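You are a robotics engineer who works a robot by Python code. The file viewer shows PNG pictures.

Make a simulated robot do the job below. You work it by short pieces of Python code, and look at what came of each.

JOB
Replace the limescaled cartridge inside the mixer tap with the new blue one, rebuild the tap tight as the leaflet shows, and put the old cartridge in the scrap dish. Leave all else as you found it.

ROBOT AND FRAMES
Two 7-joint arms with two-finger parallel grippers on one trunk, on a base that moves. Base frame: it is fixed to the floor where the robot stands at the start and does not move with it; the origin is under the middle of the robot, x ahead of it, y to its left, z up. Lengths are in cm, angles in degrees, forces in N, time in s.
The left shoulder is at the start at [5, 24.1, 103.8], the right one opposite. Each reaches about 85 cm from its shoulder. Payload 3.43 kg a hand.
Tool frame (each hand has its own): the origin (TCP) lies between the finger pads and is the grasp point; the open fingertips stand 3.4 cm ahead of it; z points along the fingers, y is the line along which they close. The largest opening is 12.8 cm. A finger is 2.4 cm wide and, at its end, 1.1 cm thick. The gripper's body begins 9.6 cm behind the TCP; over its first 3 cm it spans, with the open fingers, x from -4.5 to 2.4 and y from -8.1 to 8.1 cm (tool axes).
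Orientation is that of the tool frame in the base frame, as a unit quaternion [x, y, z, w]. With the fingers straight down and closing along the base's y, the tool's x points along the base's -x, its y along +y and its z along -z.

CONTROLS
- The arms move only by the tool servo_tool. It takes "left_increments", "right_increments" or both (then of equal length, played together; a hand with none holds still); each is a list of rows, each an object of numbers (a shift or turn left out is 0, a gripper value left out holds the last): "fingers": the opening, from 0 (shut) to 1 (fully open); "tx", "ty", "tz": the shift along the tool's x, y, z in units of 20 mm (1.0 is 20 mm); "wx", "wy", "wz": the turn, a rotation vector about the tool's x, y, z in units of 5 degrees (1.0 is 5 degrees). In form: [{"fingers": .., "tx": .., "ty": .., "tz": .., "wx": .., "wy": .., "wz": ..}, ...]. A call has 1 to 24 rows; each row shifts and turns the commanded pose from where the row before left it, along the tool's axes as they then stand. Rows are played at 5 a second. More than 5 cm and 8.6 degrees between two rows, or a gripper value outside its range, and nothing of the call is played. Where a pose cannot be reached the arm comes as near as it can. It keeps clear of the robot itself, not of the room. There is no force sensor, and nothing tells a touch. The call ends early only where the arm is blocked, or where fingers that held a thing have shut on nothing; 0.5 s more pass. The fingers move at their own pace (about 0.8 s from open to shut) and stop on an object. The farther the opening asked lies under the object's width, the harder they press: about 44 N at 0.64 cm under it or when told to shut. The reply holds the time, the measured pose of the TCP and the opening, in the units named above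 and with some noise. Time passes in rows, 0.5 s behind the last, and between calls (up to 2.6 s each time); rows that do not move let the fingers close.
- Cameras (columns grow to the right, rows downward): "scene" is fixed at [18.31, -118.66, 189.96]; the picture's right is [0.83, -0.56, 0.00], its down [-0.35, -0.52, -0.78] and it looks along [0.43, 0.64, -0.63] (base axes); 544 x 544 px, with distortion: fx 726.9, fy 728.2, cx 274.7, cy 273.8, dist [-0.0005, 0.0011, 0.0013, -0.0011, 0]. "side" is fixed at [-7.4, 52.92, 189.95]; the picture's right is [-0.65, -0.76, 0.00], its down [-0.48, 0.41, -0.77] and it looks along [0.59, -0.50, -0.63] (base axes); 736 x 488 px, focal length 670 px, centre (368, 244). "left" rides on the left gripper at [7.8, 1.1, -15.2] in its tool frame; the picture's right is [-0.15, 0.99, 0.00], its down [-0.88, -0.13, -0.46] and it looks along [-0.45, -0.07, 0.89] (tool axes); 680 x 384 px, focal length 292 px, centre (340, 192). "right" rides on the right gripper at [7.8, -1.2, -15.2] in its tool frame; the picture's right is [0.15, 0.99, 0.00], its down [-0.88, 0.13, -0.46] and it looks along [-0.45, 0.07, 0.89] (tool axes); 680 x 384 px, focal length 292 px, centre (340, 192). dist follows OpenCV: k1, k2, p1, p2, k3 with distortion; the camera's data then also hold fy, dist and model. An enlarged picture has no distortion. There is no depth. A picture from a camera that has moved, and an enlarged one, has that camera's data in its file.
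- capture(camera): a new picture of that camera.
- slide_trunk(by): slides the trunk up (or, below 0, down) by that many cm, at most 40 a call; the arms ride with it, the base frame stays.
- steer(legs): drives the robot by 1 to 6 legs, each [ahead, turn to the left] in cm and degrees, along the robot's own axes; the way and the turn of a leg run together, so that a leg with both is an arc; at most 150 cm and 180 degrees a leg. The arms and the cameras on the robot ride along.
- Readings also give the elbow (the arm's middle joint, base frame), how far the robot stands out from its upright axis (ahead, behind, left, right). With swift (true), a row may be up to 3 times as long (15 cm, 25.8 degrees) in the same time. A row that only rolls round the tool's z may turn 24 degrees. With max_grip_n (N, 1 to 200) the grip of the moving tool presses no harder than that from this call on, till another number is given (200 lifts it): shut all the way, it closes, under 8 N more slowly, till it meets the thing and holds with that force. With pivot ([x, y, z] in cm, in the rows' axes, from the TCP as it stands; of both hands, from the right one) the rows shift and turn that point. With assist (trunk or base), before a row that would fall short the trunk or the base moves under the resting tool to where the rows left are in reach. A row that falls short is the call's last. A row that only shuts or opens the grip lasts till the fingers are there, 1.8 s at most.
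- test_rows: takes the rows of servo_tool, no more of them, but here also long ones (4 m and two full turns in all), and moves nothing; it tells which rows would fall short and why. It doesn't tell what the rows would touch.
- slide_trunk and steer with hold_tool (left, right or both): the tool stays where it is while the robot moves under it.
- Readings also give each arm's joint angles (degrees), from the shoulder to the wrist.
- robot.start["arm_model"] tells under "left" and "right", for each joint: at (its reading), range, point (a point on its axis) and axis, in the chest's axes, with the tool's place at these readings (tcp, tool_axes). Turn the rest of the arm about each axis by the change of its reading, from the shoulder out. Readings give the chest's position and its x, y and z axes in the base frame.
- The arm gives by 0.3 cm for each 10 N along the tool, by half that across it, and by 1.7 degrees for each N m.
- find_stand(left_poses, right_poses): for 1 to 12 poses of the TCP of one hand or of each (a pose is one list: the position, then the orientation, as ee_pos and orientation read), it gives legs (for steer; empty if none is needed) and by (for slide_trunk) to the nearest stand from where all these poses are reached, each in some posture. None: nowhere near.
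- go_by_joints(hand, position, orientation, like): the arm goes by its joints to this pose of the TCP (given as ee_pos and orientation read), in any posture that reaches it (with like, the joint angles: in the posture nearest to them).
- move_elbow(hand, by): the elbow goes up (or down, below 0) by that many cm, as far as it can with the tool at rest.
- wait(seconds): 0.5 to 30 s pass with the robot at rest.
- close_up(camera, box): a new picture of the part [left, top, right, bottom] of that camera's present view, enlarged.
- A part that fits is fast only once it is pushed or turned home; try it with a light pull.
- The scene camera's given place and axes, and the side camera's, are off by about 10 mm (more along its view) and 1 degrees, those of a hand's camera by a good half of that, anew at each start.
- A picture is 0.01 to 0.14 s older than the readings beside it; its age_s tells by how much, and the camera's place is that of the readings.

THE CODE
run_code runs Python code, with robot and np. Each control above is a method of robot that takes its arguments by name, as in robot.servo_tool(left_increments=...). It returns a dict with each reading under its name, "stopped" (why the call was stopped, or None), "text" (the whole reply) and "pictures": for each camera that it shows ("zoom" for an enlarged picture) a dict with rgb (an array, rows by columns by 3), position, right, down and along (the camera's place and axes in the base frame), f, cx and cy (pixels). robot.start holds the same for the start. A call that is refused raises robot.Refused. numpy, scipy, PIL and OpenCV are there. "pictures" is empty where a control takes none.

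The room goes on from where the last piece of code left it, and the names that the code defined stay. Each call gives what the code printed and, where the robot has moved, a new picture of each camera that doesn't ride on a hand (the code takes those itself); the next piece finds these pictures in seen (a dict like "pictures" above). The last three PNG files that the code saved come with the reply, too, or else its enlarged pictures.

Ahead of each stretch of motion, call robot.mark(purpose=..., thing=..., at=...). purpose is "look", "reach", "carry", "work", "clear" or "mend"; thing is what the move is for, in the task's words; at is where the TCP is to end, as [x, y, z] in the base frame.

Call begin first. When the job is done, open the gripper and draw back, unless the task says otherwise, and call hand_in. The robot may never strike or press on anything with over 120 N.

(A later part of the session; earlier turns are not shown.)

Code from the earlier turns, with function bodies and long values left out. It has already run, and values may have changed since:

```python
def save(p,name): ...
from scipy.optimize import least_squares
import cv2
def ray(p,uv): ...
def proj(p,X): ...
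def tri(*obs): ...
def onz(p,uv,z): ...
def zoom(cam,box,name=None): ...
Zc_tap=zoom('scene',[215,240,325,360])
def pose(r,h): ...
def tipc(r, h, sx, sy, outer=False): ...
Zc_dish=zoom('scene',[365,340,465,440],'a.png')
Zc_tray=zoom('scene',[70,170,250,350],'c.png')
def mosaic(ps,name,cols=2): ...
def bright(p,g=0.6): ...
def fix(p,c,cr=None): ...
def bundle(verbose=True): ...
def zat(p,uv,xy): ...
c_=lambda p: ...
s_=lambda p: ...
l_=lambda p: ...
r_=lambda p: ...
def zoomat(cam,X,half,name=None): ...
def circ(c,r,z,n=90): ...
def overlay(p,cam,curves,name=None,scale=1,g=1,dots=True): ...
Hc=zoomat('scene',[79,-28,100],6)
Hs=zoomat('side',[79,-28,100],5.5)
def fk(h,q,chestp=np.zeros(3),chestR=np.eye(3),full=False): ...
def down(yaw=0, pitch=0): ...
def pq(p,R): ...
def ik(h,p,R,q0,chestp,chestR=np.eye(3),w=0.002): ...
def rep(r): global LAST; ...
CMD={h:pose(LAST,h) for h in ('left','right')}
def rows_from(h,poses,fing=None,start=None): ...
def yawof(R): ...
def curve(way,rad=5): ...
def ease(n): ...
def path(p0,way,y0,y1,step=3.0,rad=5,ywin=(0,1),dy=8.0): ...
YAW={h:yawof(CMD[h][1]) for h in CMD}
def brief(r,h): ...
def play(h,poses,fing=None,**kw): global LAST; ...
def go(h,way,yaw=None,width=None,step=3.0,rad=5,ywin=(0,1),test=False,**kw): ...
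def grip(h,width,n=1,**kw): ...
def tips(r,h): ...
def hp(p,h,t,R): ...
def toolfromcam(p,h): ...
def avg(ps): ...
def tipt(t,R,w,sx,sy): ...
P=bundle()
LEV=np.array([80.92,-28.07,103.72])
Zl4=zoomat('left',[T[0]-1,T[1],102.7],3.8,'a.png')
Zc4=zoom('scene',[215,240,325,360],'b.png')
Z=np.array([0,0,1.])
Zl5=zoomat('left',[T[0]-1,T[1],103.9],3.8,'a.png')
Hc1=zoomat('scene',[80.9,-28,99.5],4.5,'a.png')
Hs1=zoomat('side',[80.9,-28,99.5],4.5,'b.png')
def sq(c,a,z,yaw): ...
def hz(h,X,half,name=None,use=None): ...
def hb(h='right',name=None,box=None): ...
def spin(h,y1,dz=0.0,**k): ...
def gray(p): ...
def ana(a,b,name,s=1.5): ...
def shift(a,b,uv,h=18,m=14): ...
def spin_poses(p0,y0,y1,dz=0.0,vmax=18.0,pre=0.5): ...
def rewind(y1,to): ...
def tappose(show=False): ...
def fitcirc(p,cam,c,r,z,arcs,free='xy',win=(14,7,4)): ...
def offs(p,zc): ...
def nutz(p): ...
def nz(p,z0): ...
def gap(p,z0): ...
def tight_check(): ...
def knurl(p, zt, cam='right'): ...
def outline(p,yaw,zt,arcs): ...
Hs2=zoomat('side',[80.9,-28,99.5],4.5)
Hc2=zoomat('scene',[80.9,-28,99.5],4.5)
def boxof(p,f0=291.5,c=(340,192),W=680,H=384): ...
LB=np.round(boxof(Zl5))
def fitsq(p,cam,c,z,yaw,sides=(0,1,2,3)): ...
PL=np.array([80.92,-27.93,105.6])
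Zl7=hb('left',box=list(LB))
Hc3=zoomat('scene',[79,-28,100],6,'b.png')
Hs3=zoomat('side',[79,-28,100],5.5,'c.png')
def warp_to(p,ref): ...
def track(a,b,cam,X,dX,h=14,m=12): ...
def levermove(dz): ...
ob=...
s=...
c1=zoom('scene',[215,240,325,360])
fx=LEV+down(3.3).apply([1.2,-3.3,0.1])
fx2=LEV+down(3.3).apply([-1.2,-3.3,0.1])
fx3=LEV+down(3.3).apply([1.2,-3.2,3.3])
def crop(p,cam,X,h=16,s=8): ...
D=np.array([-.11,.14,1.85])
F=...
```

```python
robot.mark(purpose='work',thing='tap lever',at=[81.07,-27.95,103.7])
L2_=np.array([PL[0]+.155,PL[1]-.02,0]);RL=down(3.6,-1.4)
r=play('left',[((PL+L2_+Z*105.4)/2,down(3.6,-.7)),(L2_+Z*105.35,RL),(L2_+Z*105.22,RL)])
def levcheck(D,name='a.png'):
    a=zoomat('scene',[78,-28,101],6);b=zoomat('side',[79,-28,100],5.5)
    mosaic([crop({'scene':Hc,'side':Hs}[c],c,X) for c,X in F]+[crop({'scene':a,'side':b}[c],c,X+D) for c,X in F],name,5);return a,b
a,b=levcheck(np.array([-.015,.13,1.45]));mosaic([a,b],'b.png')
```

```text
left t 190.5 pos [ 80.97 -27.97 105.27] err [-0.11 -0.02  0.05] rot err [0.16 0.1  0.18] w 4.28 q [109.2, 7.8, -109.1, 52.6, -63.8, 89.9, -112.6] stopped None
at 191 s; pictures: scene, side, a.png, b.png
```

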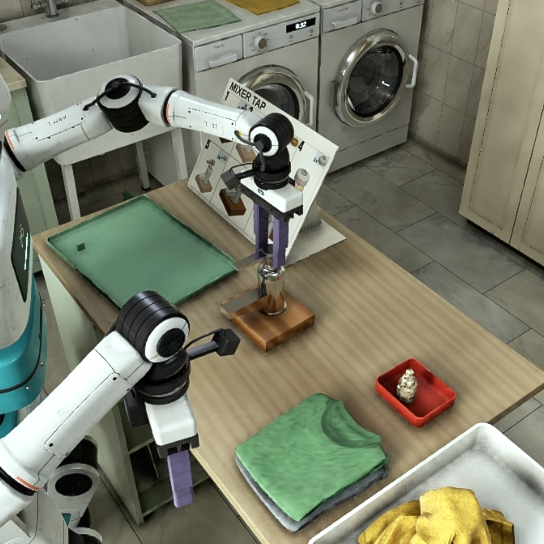

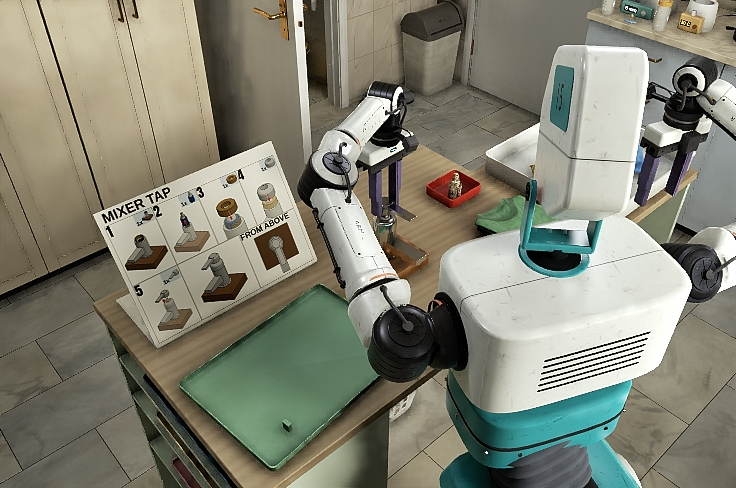

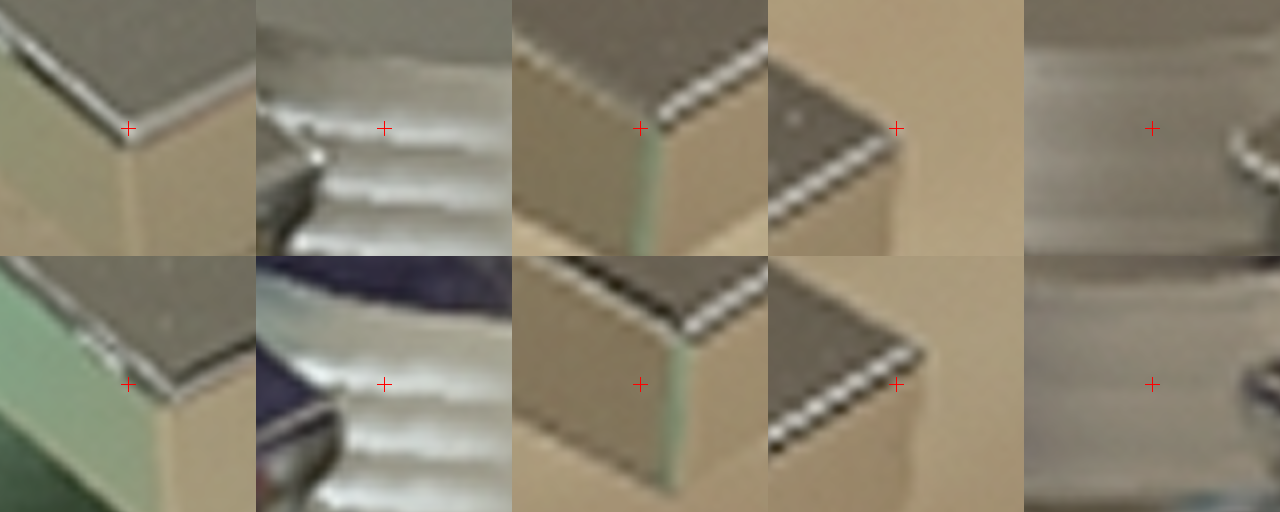

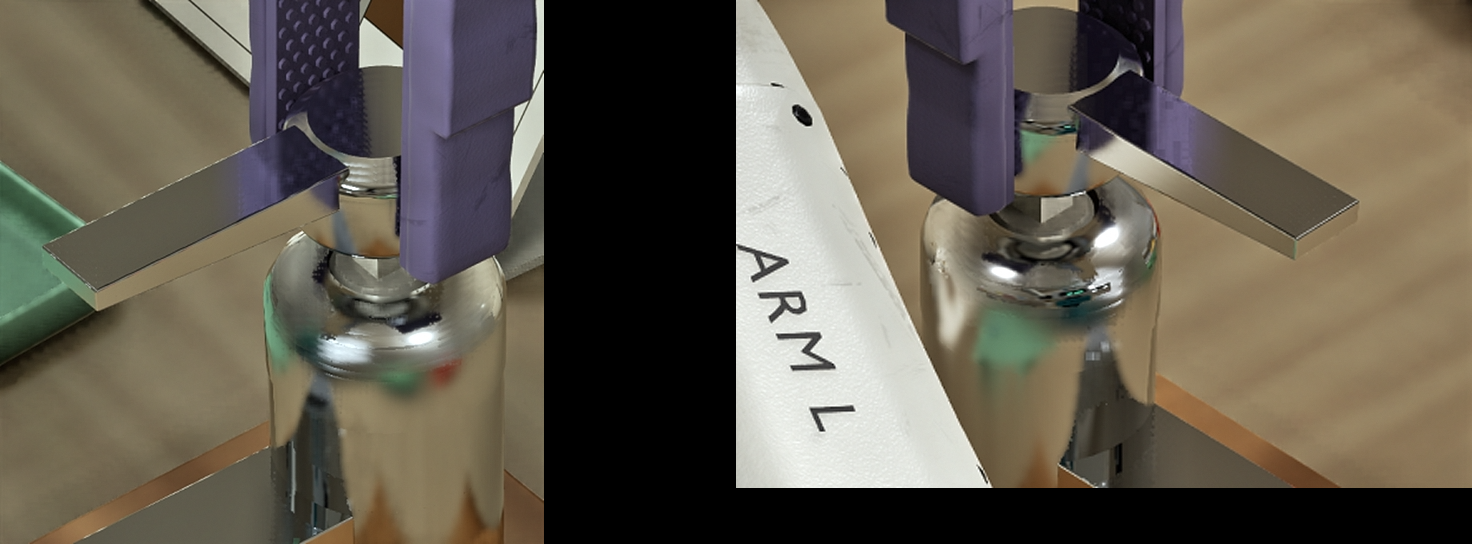

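```python
L3_=L2_+np.array([-.02,.055,0]);RL=down(3.05,-1.3)
r=play('left',[(L3_+Z*z,RL) for z in(105.15,105.0,104.8,104.55)])
Zl8=hb('left',box=list(LB));e=(r['left_ee_pos'][2]+Zl8['raw'][0][2])/2-104.55;print(e)
if e<0.2:
    r=play('left',[(L3_+Z*z,RL) for z in(104.25,103.95,103.7,103.45,103.25)])
    a,b=levcheck(np.array([-.015,.13,0]))
else: a,b=levcheck(np.array([-.015,.13,1.25]))
mosaic([a,b],'b.png')
```

```text
left t 191.6 pos [ 80.83 -27.95 104.59] err [-0.23 -0.05  0.04] rot err [ 0.03  0.19 -0.3 ] w 4.28 q [108.7, 8.3, -109.2, 53.6, -64.2, 89.1, -113.1] stopped None
cam d [-0.16 -0.01 -0.  ]
0.01915041845848009
left t 192.9 pos [ 80.85 -28.02 103.8 ] err [-0.21 -0.12  0.55] rot err [ 0.03  0.19 -0.3 ] w 4.28 q [108.6, 8.1, -111.1, 53.7, -63.0, 87.5, -113.4] stopped None
at 193 s; pictures: scene, side, a.png, b.png
```

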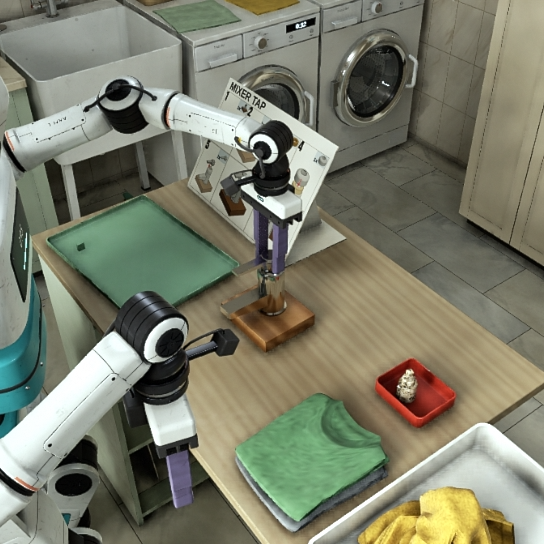

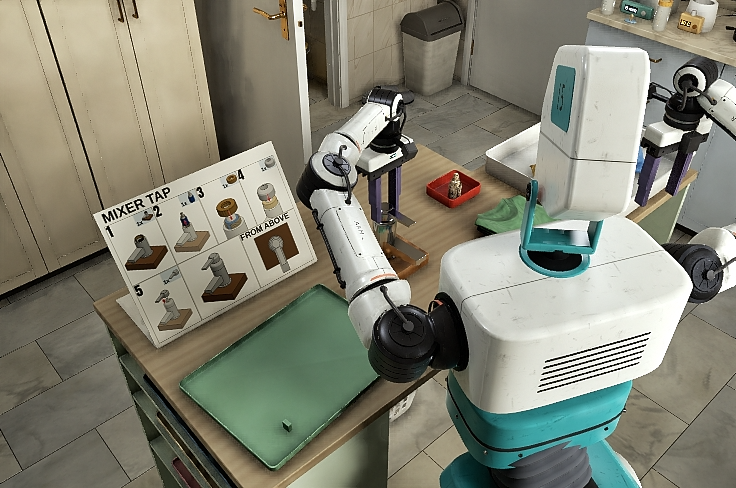

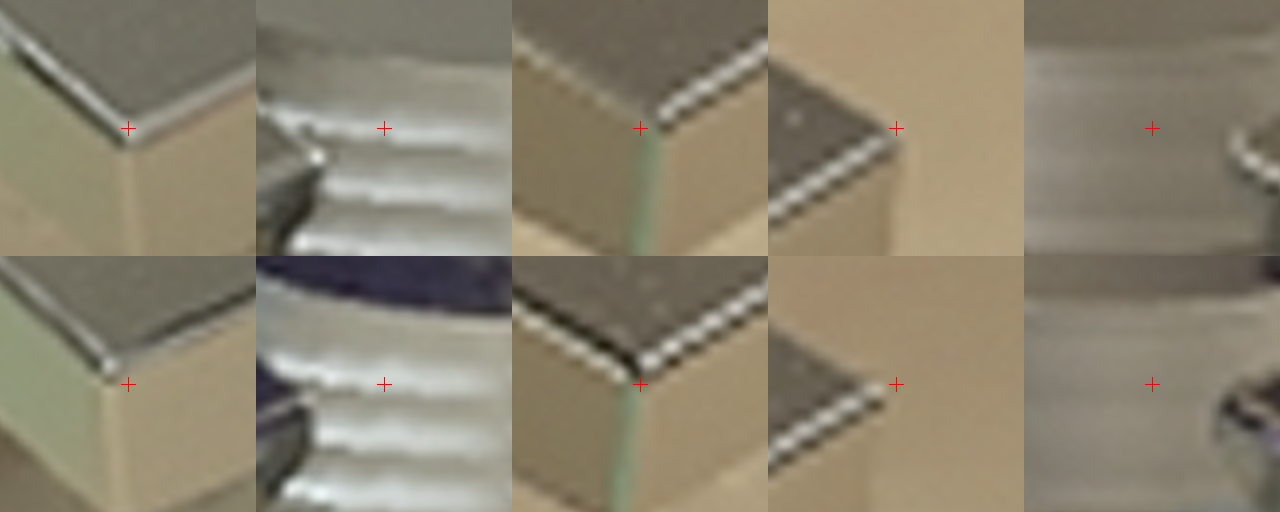

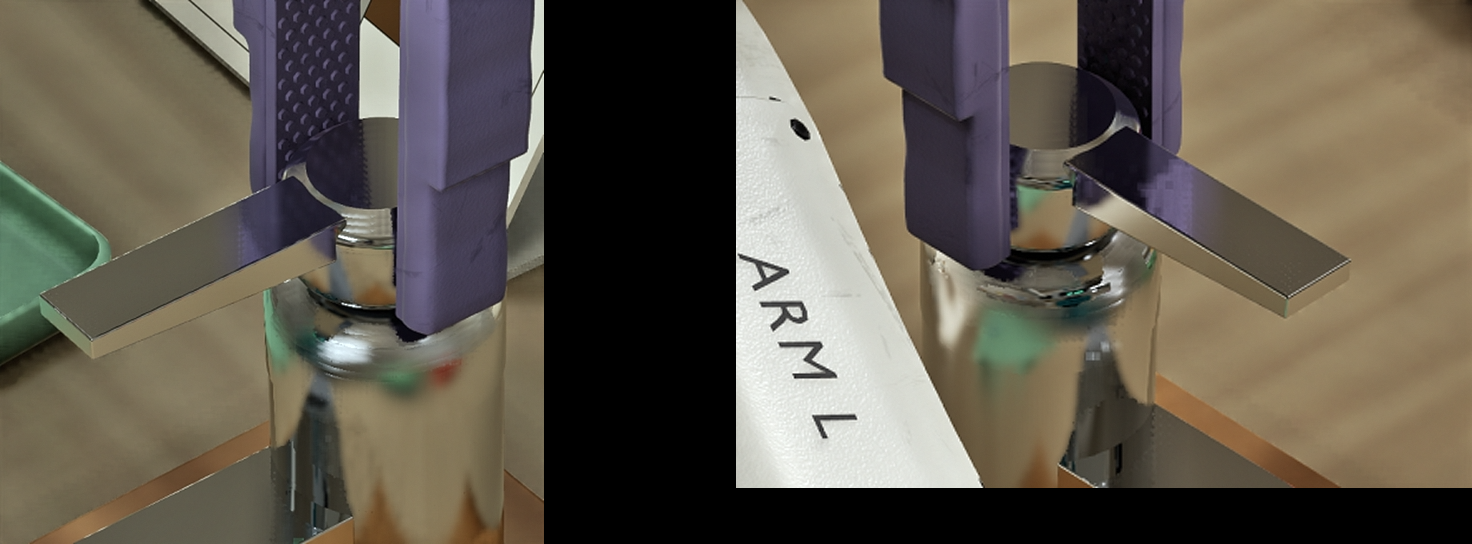

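```python
a0,b0=a,b
r=play('left',[(L3_+Z*z,RL) for z in(103.0,102.85,102.85,103.3,103.7,103.91)])
Zl9=hb('left',box=list(LB))
a,b=levcheck(np.array([-.015,.13,0]));ana(b0,b,'b.png')
print(shift(b0,b,(550,300)),shift(b0,b,(172,228)),shift(a0,a,(92,345)),shift(a0,a,(425,325)))
```

```text
left t 194.3 pos [ 80.86 -28.03 103.82] err [-0.2  -0.14 -0.09] rot err [ 0.14  0.31 -0.3 ] w 4.28 q [108.6, 8.1, -110.9, 53.6, -63.0, 87.9, -113.5] stopped None
cam d [ 0.01 -0.01 -0.18]
[-0.45 -2.35  1.  ] [-0.35 -1.25  1.  ] [ 0.45 -1.65  0.99] [ 0.45 -0.35  1.  ]
at 194 s; pictures: scene, side, a.png, b.png
```

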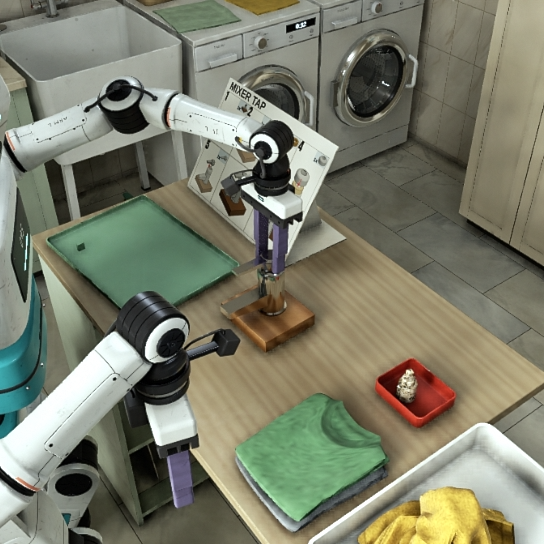

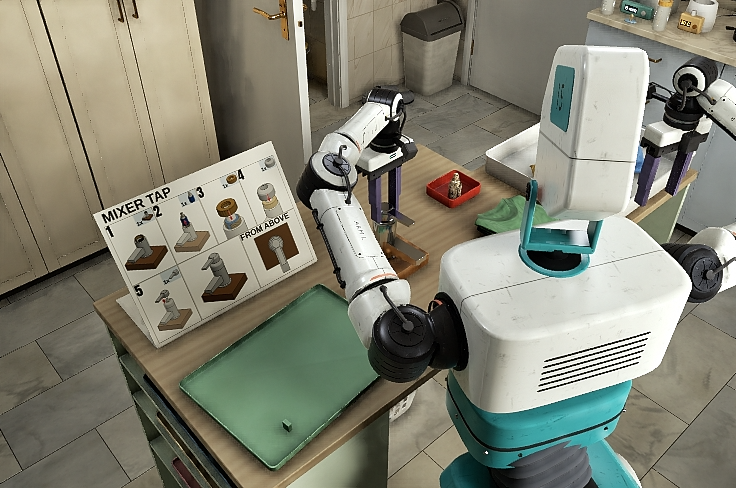

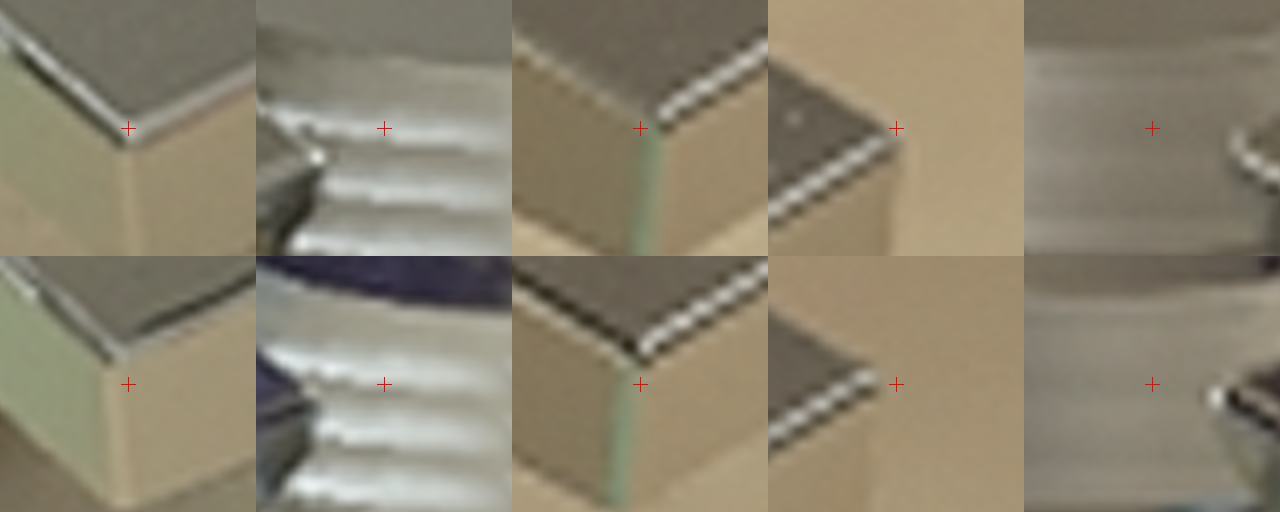

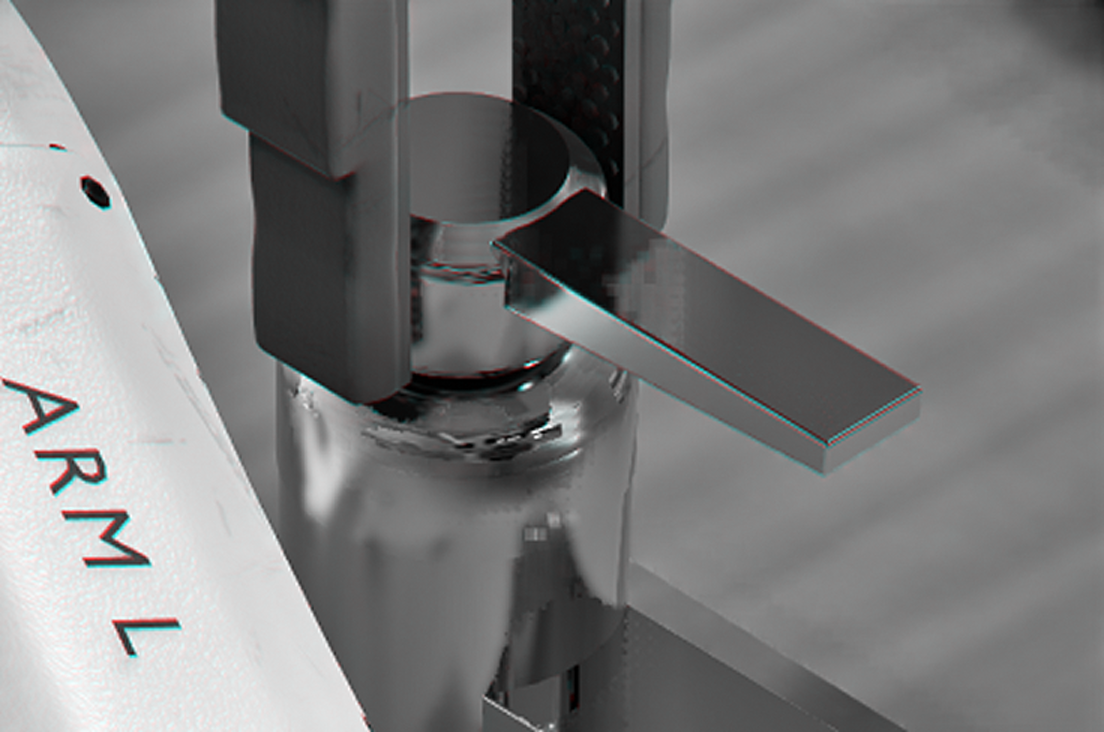

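```python
robot.mark(purpose='clear',thing='tap lever',at=[66,-4,118])
r=play('left',[(L3_+Z*103.72,RL)]*2,[None,7.0/12.8])
YAW['left']=3.05
p0=CMD['left'][0]
ps=path(p0,[[p0[0],p0[1],113],[66,-4,118]],3.05,3.05,step=3.0,rad=4)
r=play('left',[(p,RL) for p,_ in ps]);print(r['text'])
a,b=levcheck(np.array([-.015,.13,0]))
v,now=tappose();ana(Zc_tap,now['scene'],'b.png')
d=zoom('scene',[365,340,465,440]);mosaic([now['scene'],d],'c.png')
print('dish shift',shift(Zc_dish,d,(297,450)),shift(Zc_dish,d,(490,300)))
t=zoom('scene',[70,170,250,350]);print('tray shift',shift(Zc_tray,t,(220,80)),shift(Zc_tray,t,(505,285)))
```

```text
left t 195.2 pos [ 81.06 -27.74 103.81] err [0.   0.16 0.09] rot err [-0.2  -0.04 -0.3 ] w 6.96 q [108.7, 8.5, -110.9, 54.2, -63.3, 87.4, -113.3] stopped None
left t 198.7 pos [ 65.92  -3.96 118.06] err [-0.08  0.04  0.06] rot err [-0.31 -0.16 -0.3 ] w 6.96 q [139.7, 54.1, -105.4, 111.4, -52.8, 103.4, -97.0] stopped None
clock: 198.7
left_ee_pos: [65.92, -3.96, 118.06]
left_orientation: [-0.024, 1.0, -0.003, -0.01]
left_width: 6.96
left_joint angles: [139.7, 54.1, -105.4, 111.4, -52.8, 103.4, -97.0]
left_elbow: [59.69, 24.3, 133.87]
right_ee_pos: [39.55, -66.04, 112.93]
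right_orientation: [0.992, -0.125, -0.002, -0.001]
right_width: 7.4
right_joint angles: [143.8, 81.7, -114.3, 108.6, -72.8, 115.1, 21.1]
right_elbow: [12.68, -67.32, 123.27]
left joints allow a turn about the tool's z of: [80.0, -210.0]
trunk travel left (down, up): [-35.9, 4.2]
robot x, y, heading: [24.86, -13.0, -22.0]
stands out: [43.7, 28.0, 54.8, 60.7]
chest position: [24.69, -13.32, 118.8]
chest axes: [[0.9252, -0.3795, 0.0], [0.3795, 0.9252, 0.0], [0.0, 0.0, 1.0]]
tap shift [0.01 0.07 0.  ] turn [0.03 0.06 0.28] n 12 rms 0.41
dish shift [0.65 0.35 1.  ] [ 0.35 -0.35  0.69]
tray shift [ 0.15 -0.25  0.98] [-12.65   7.85   0.69]
at 199 s; pictures: scene, side, a.png, b.png, c.png
```

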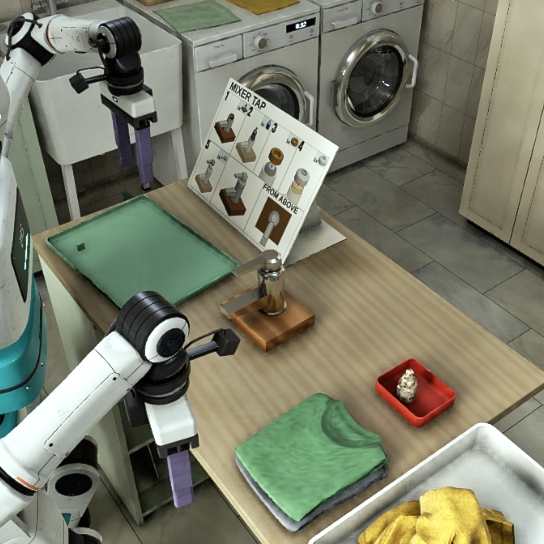

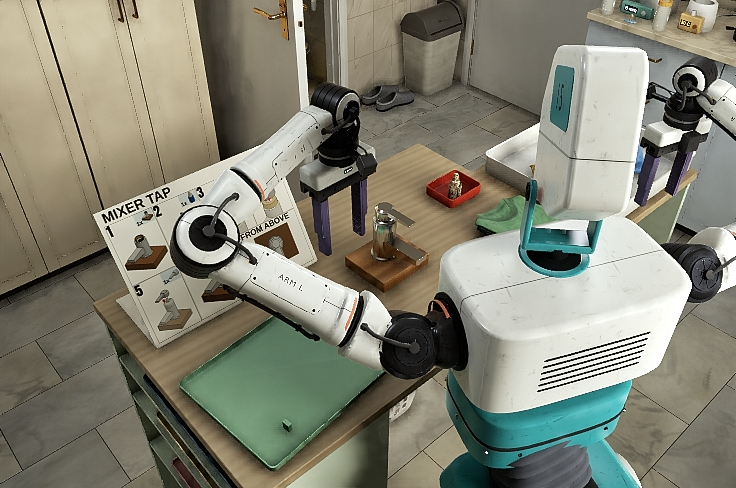

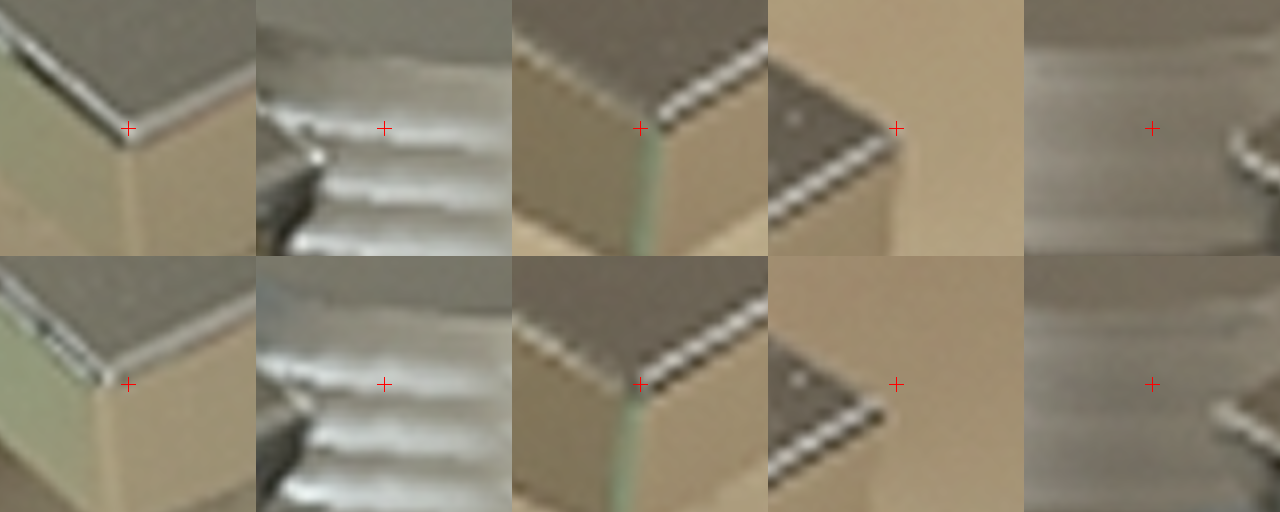

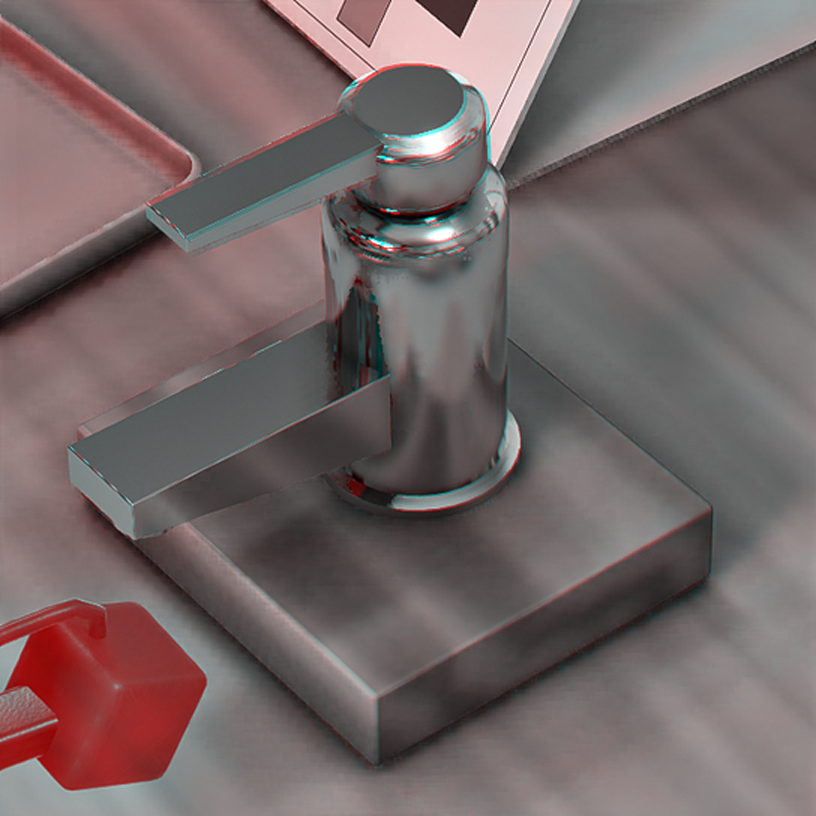

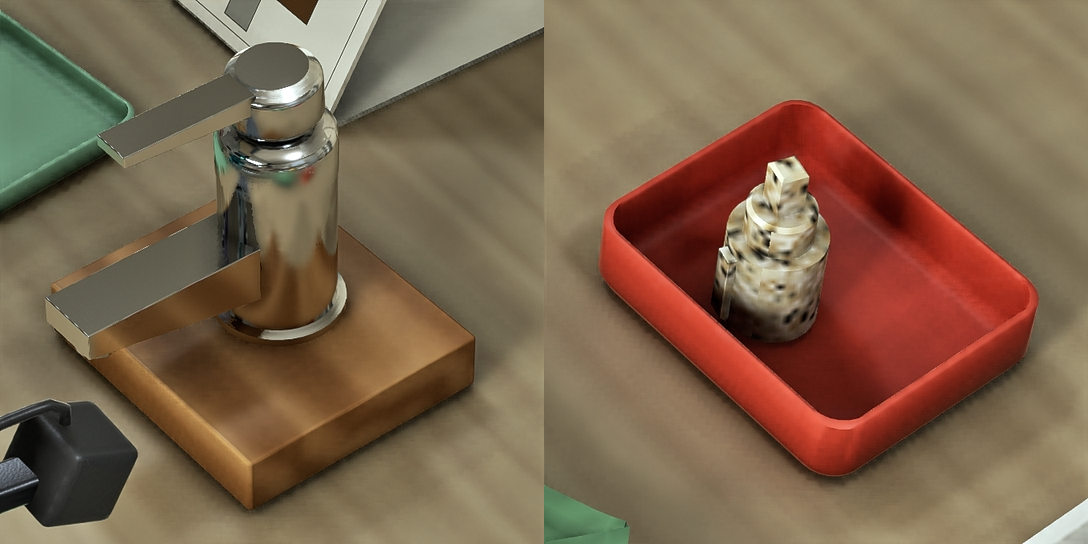

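Request:
hand_in()

```text
Handed in.
```

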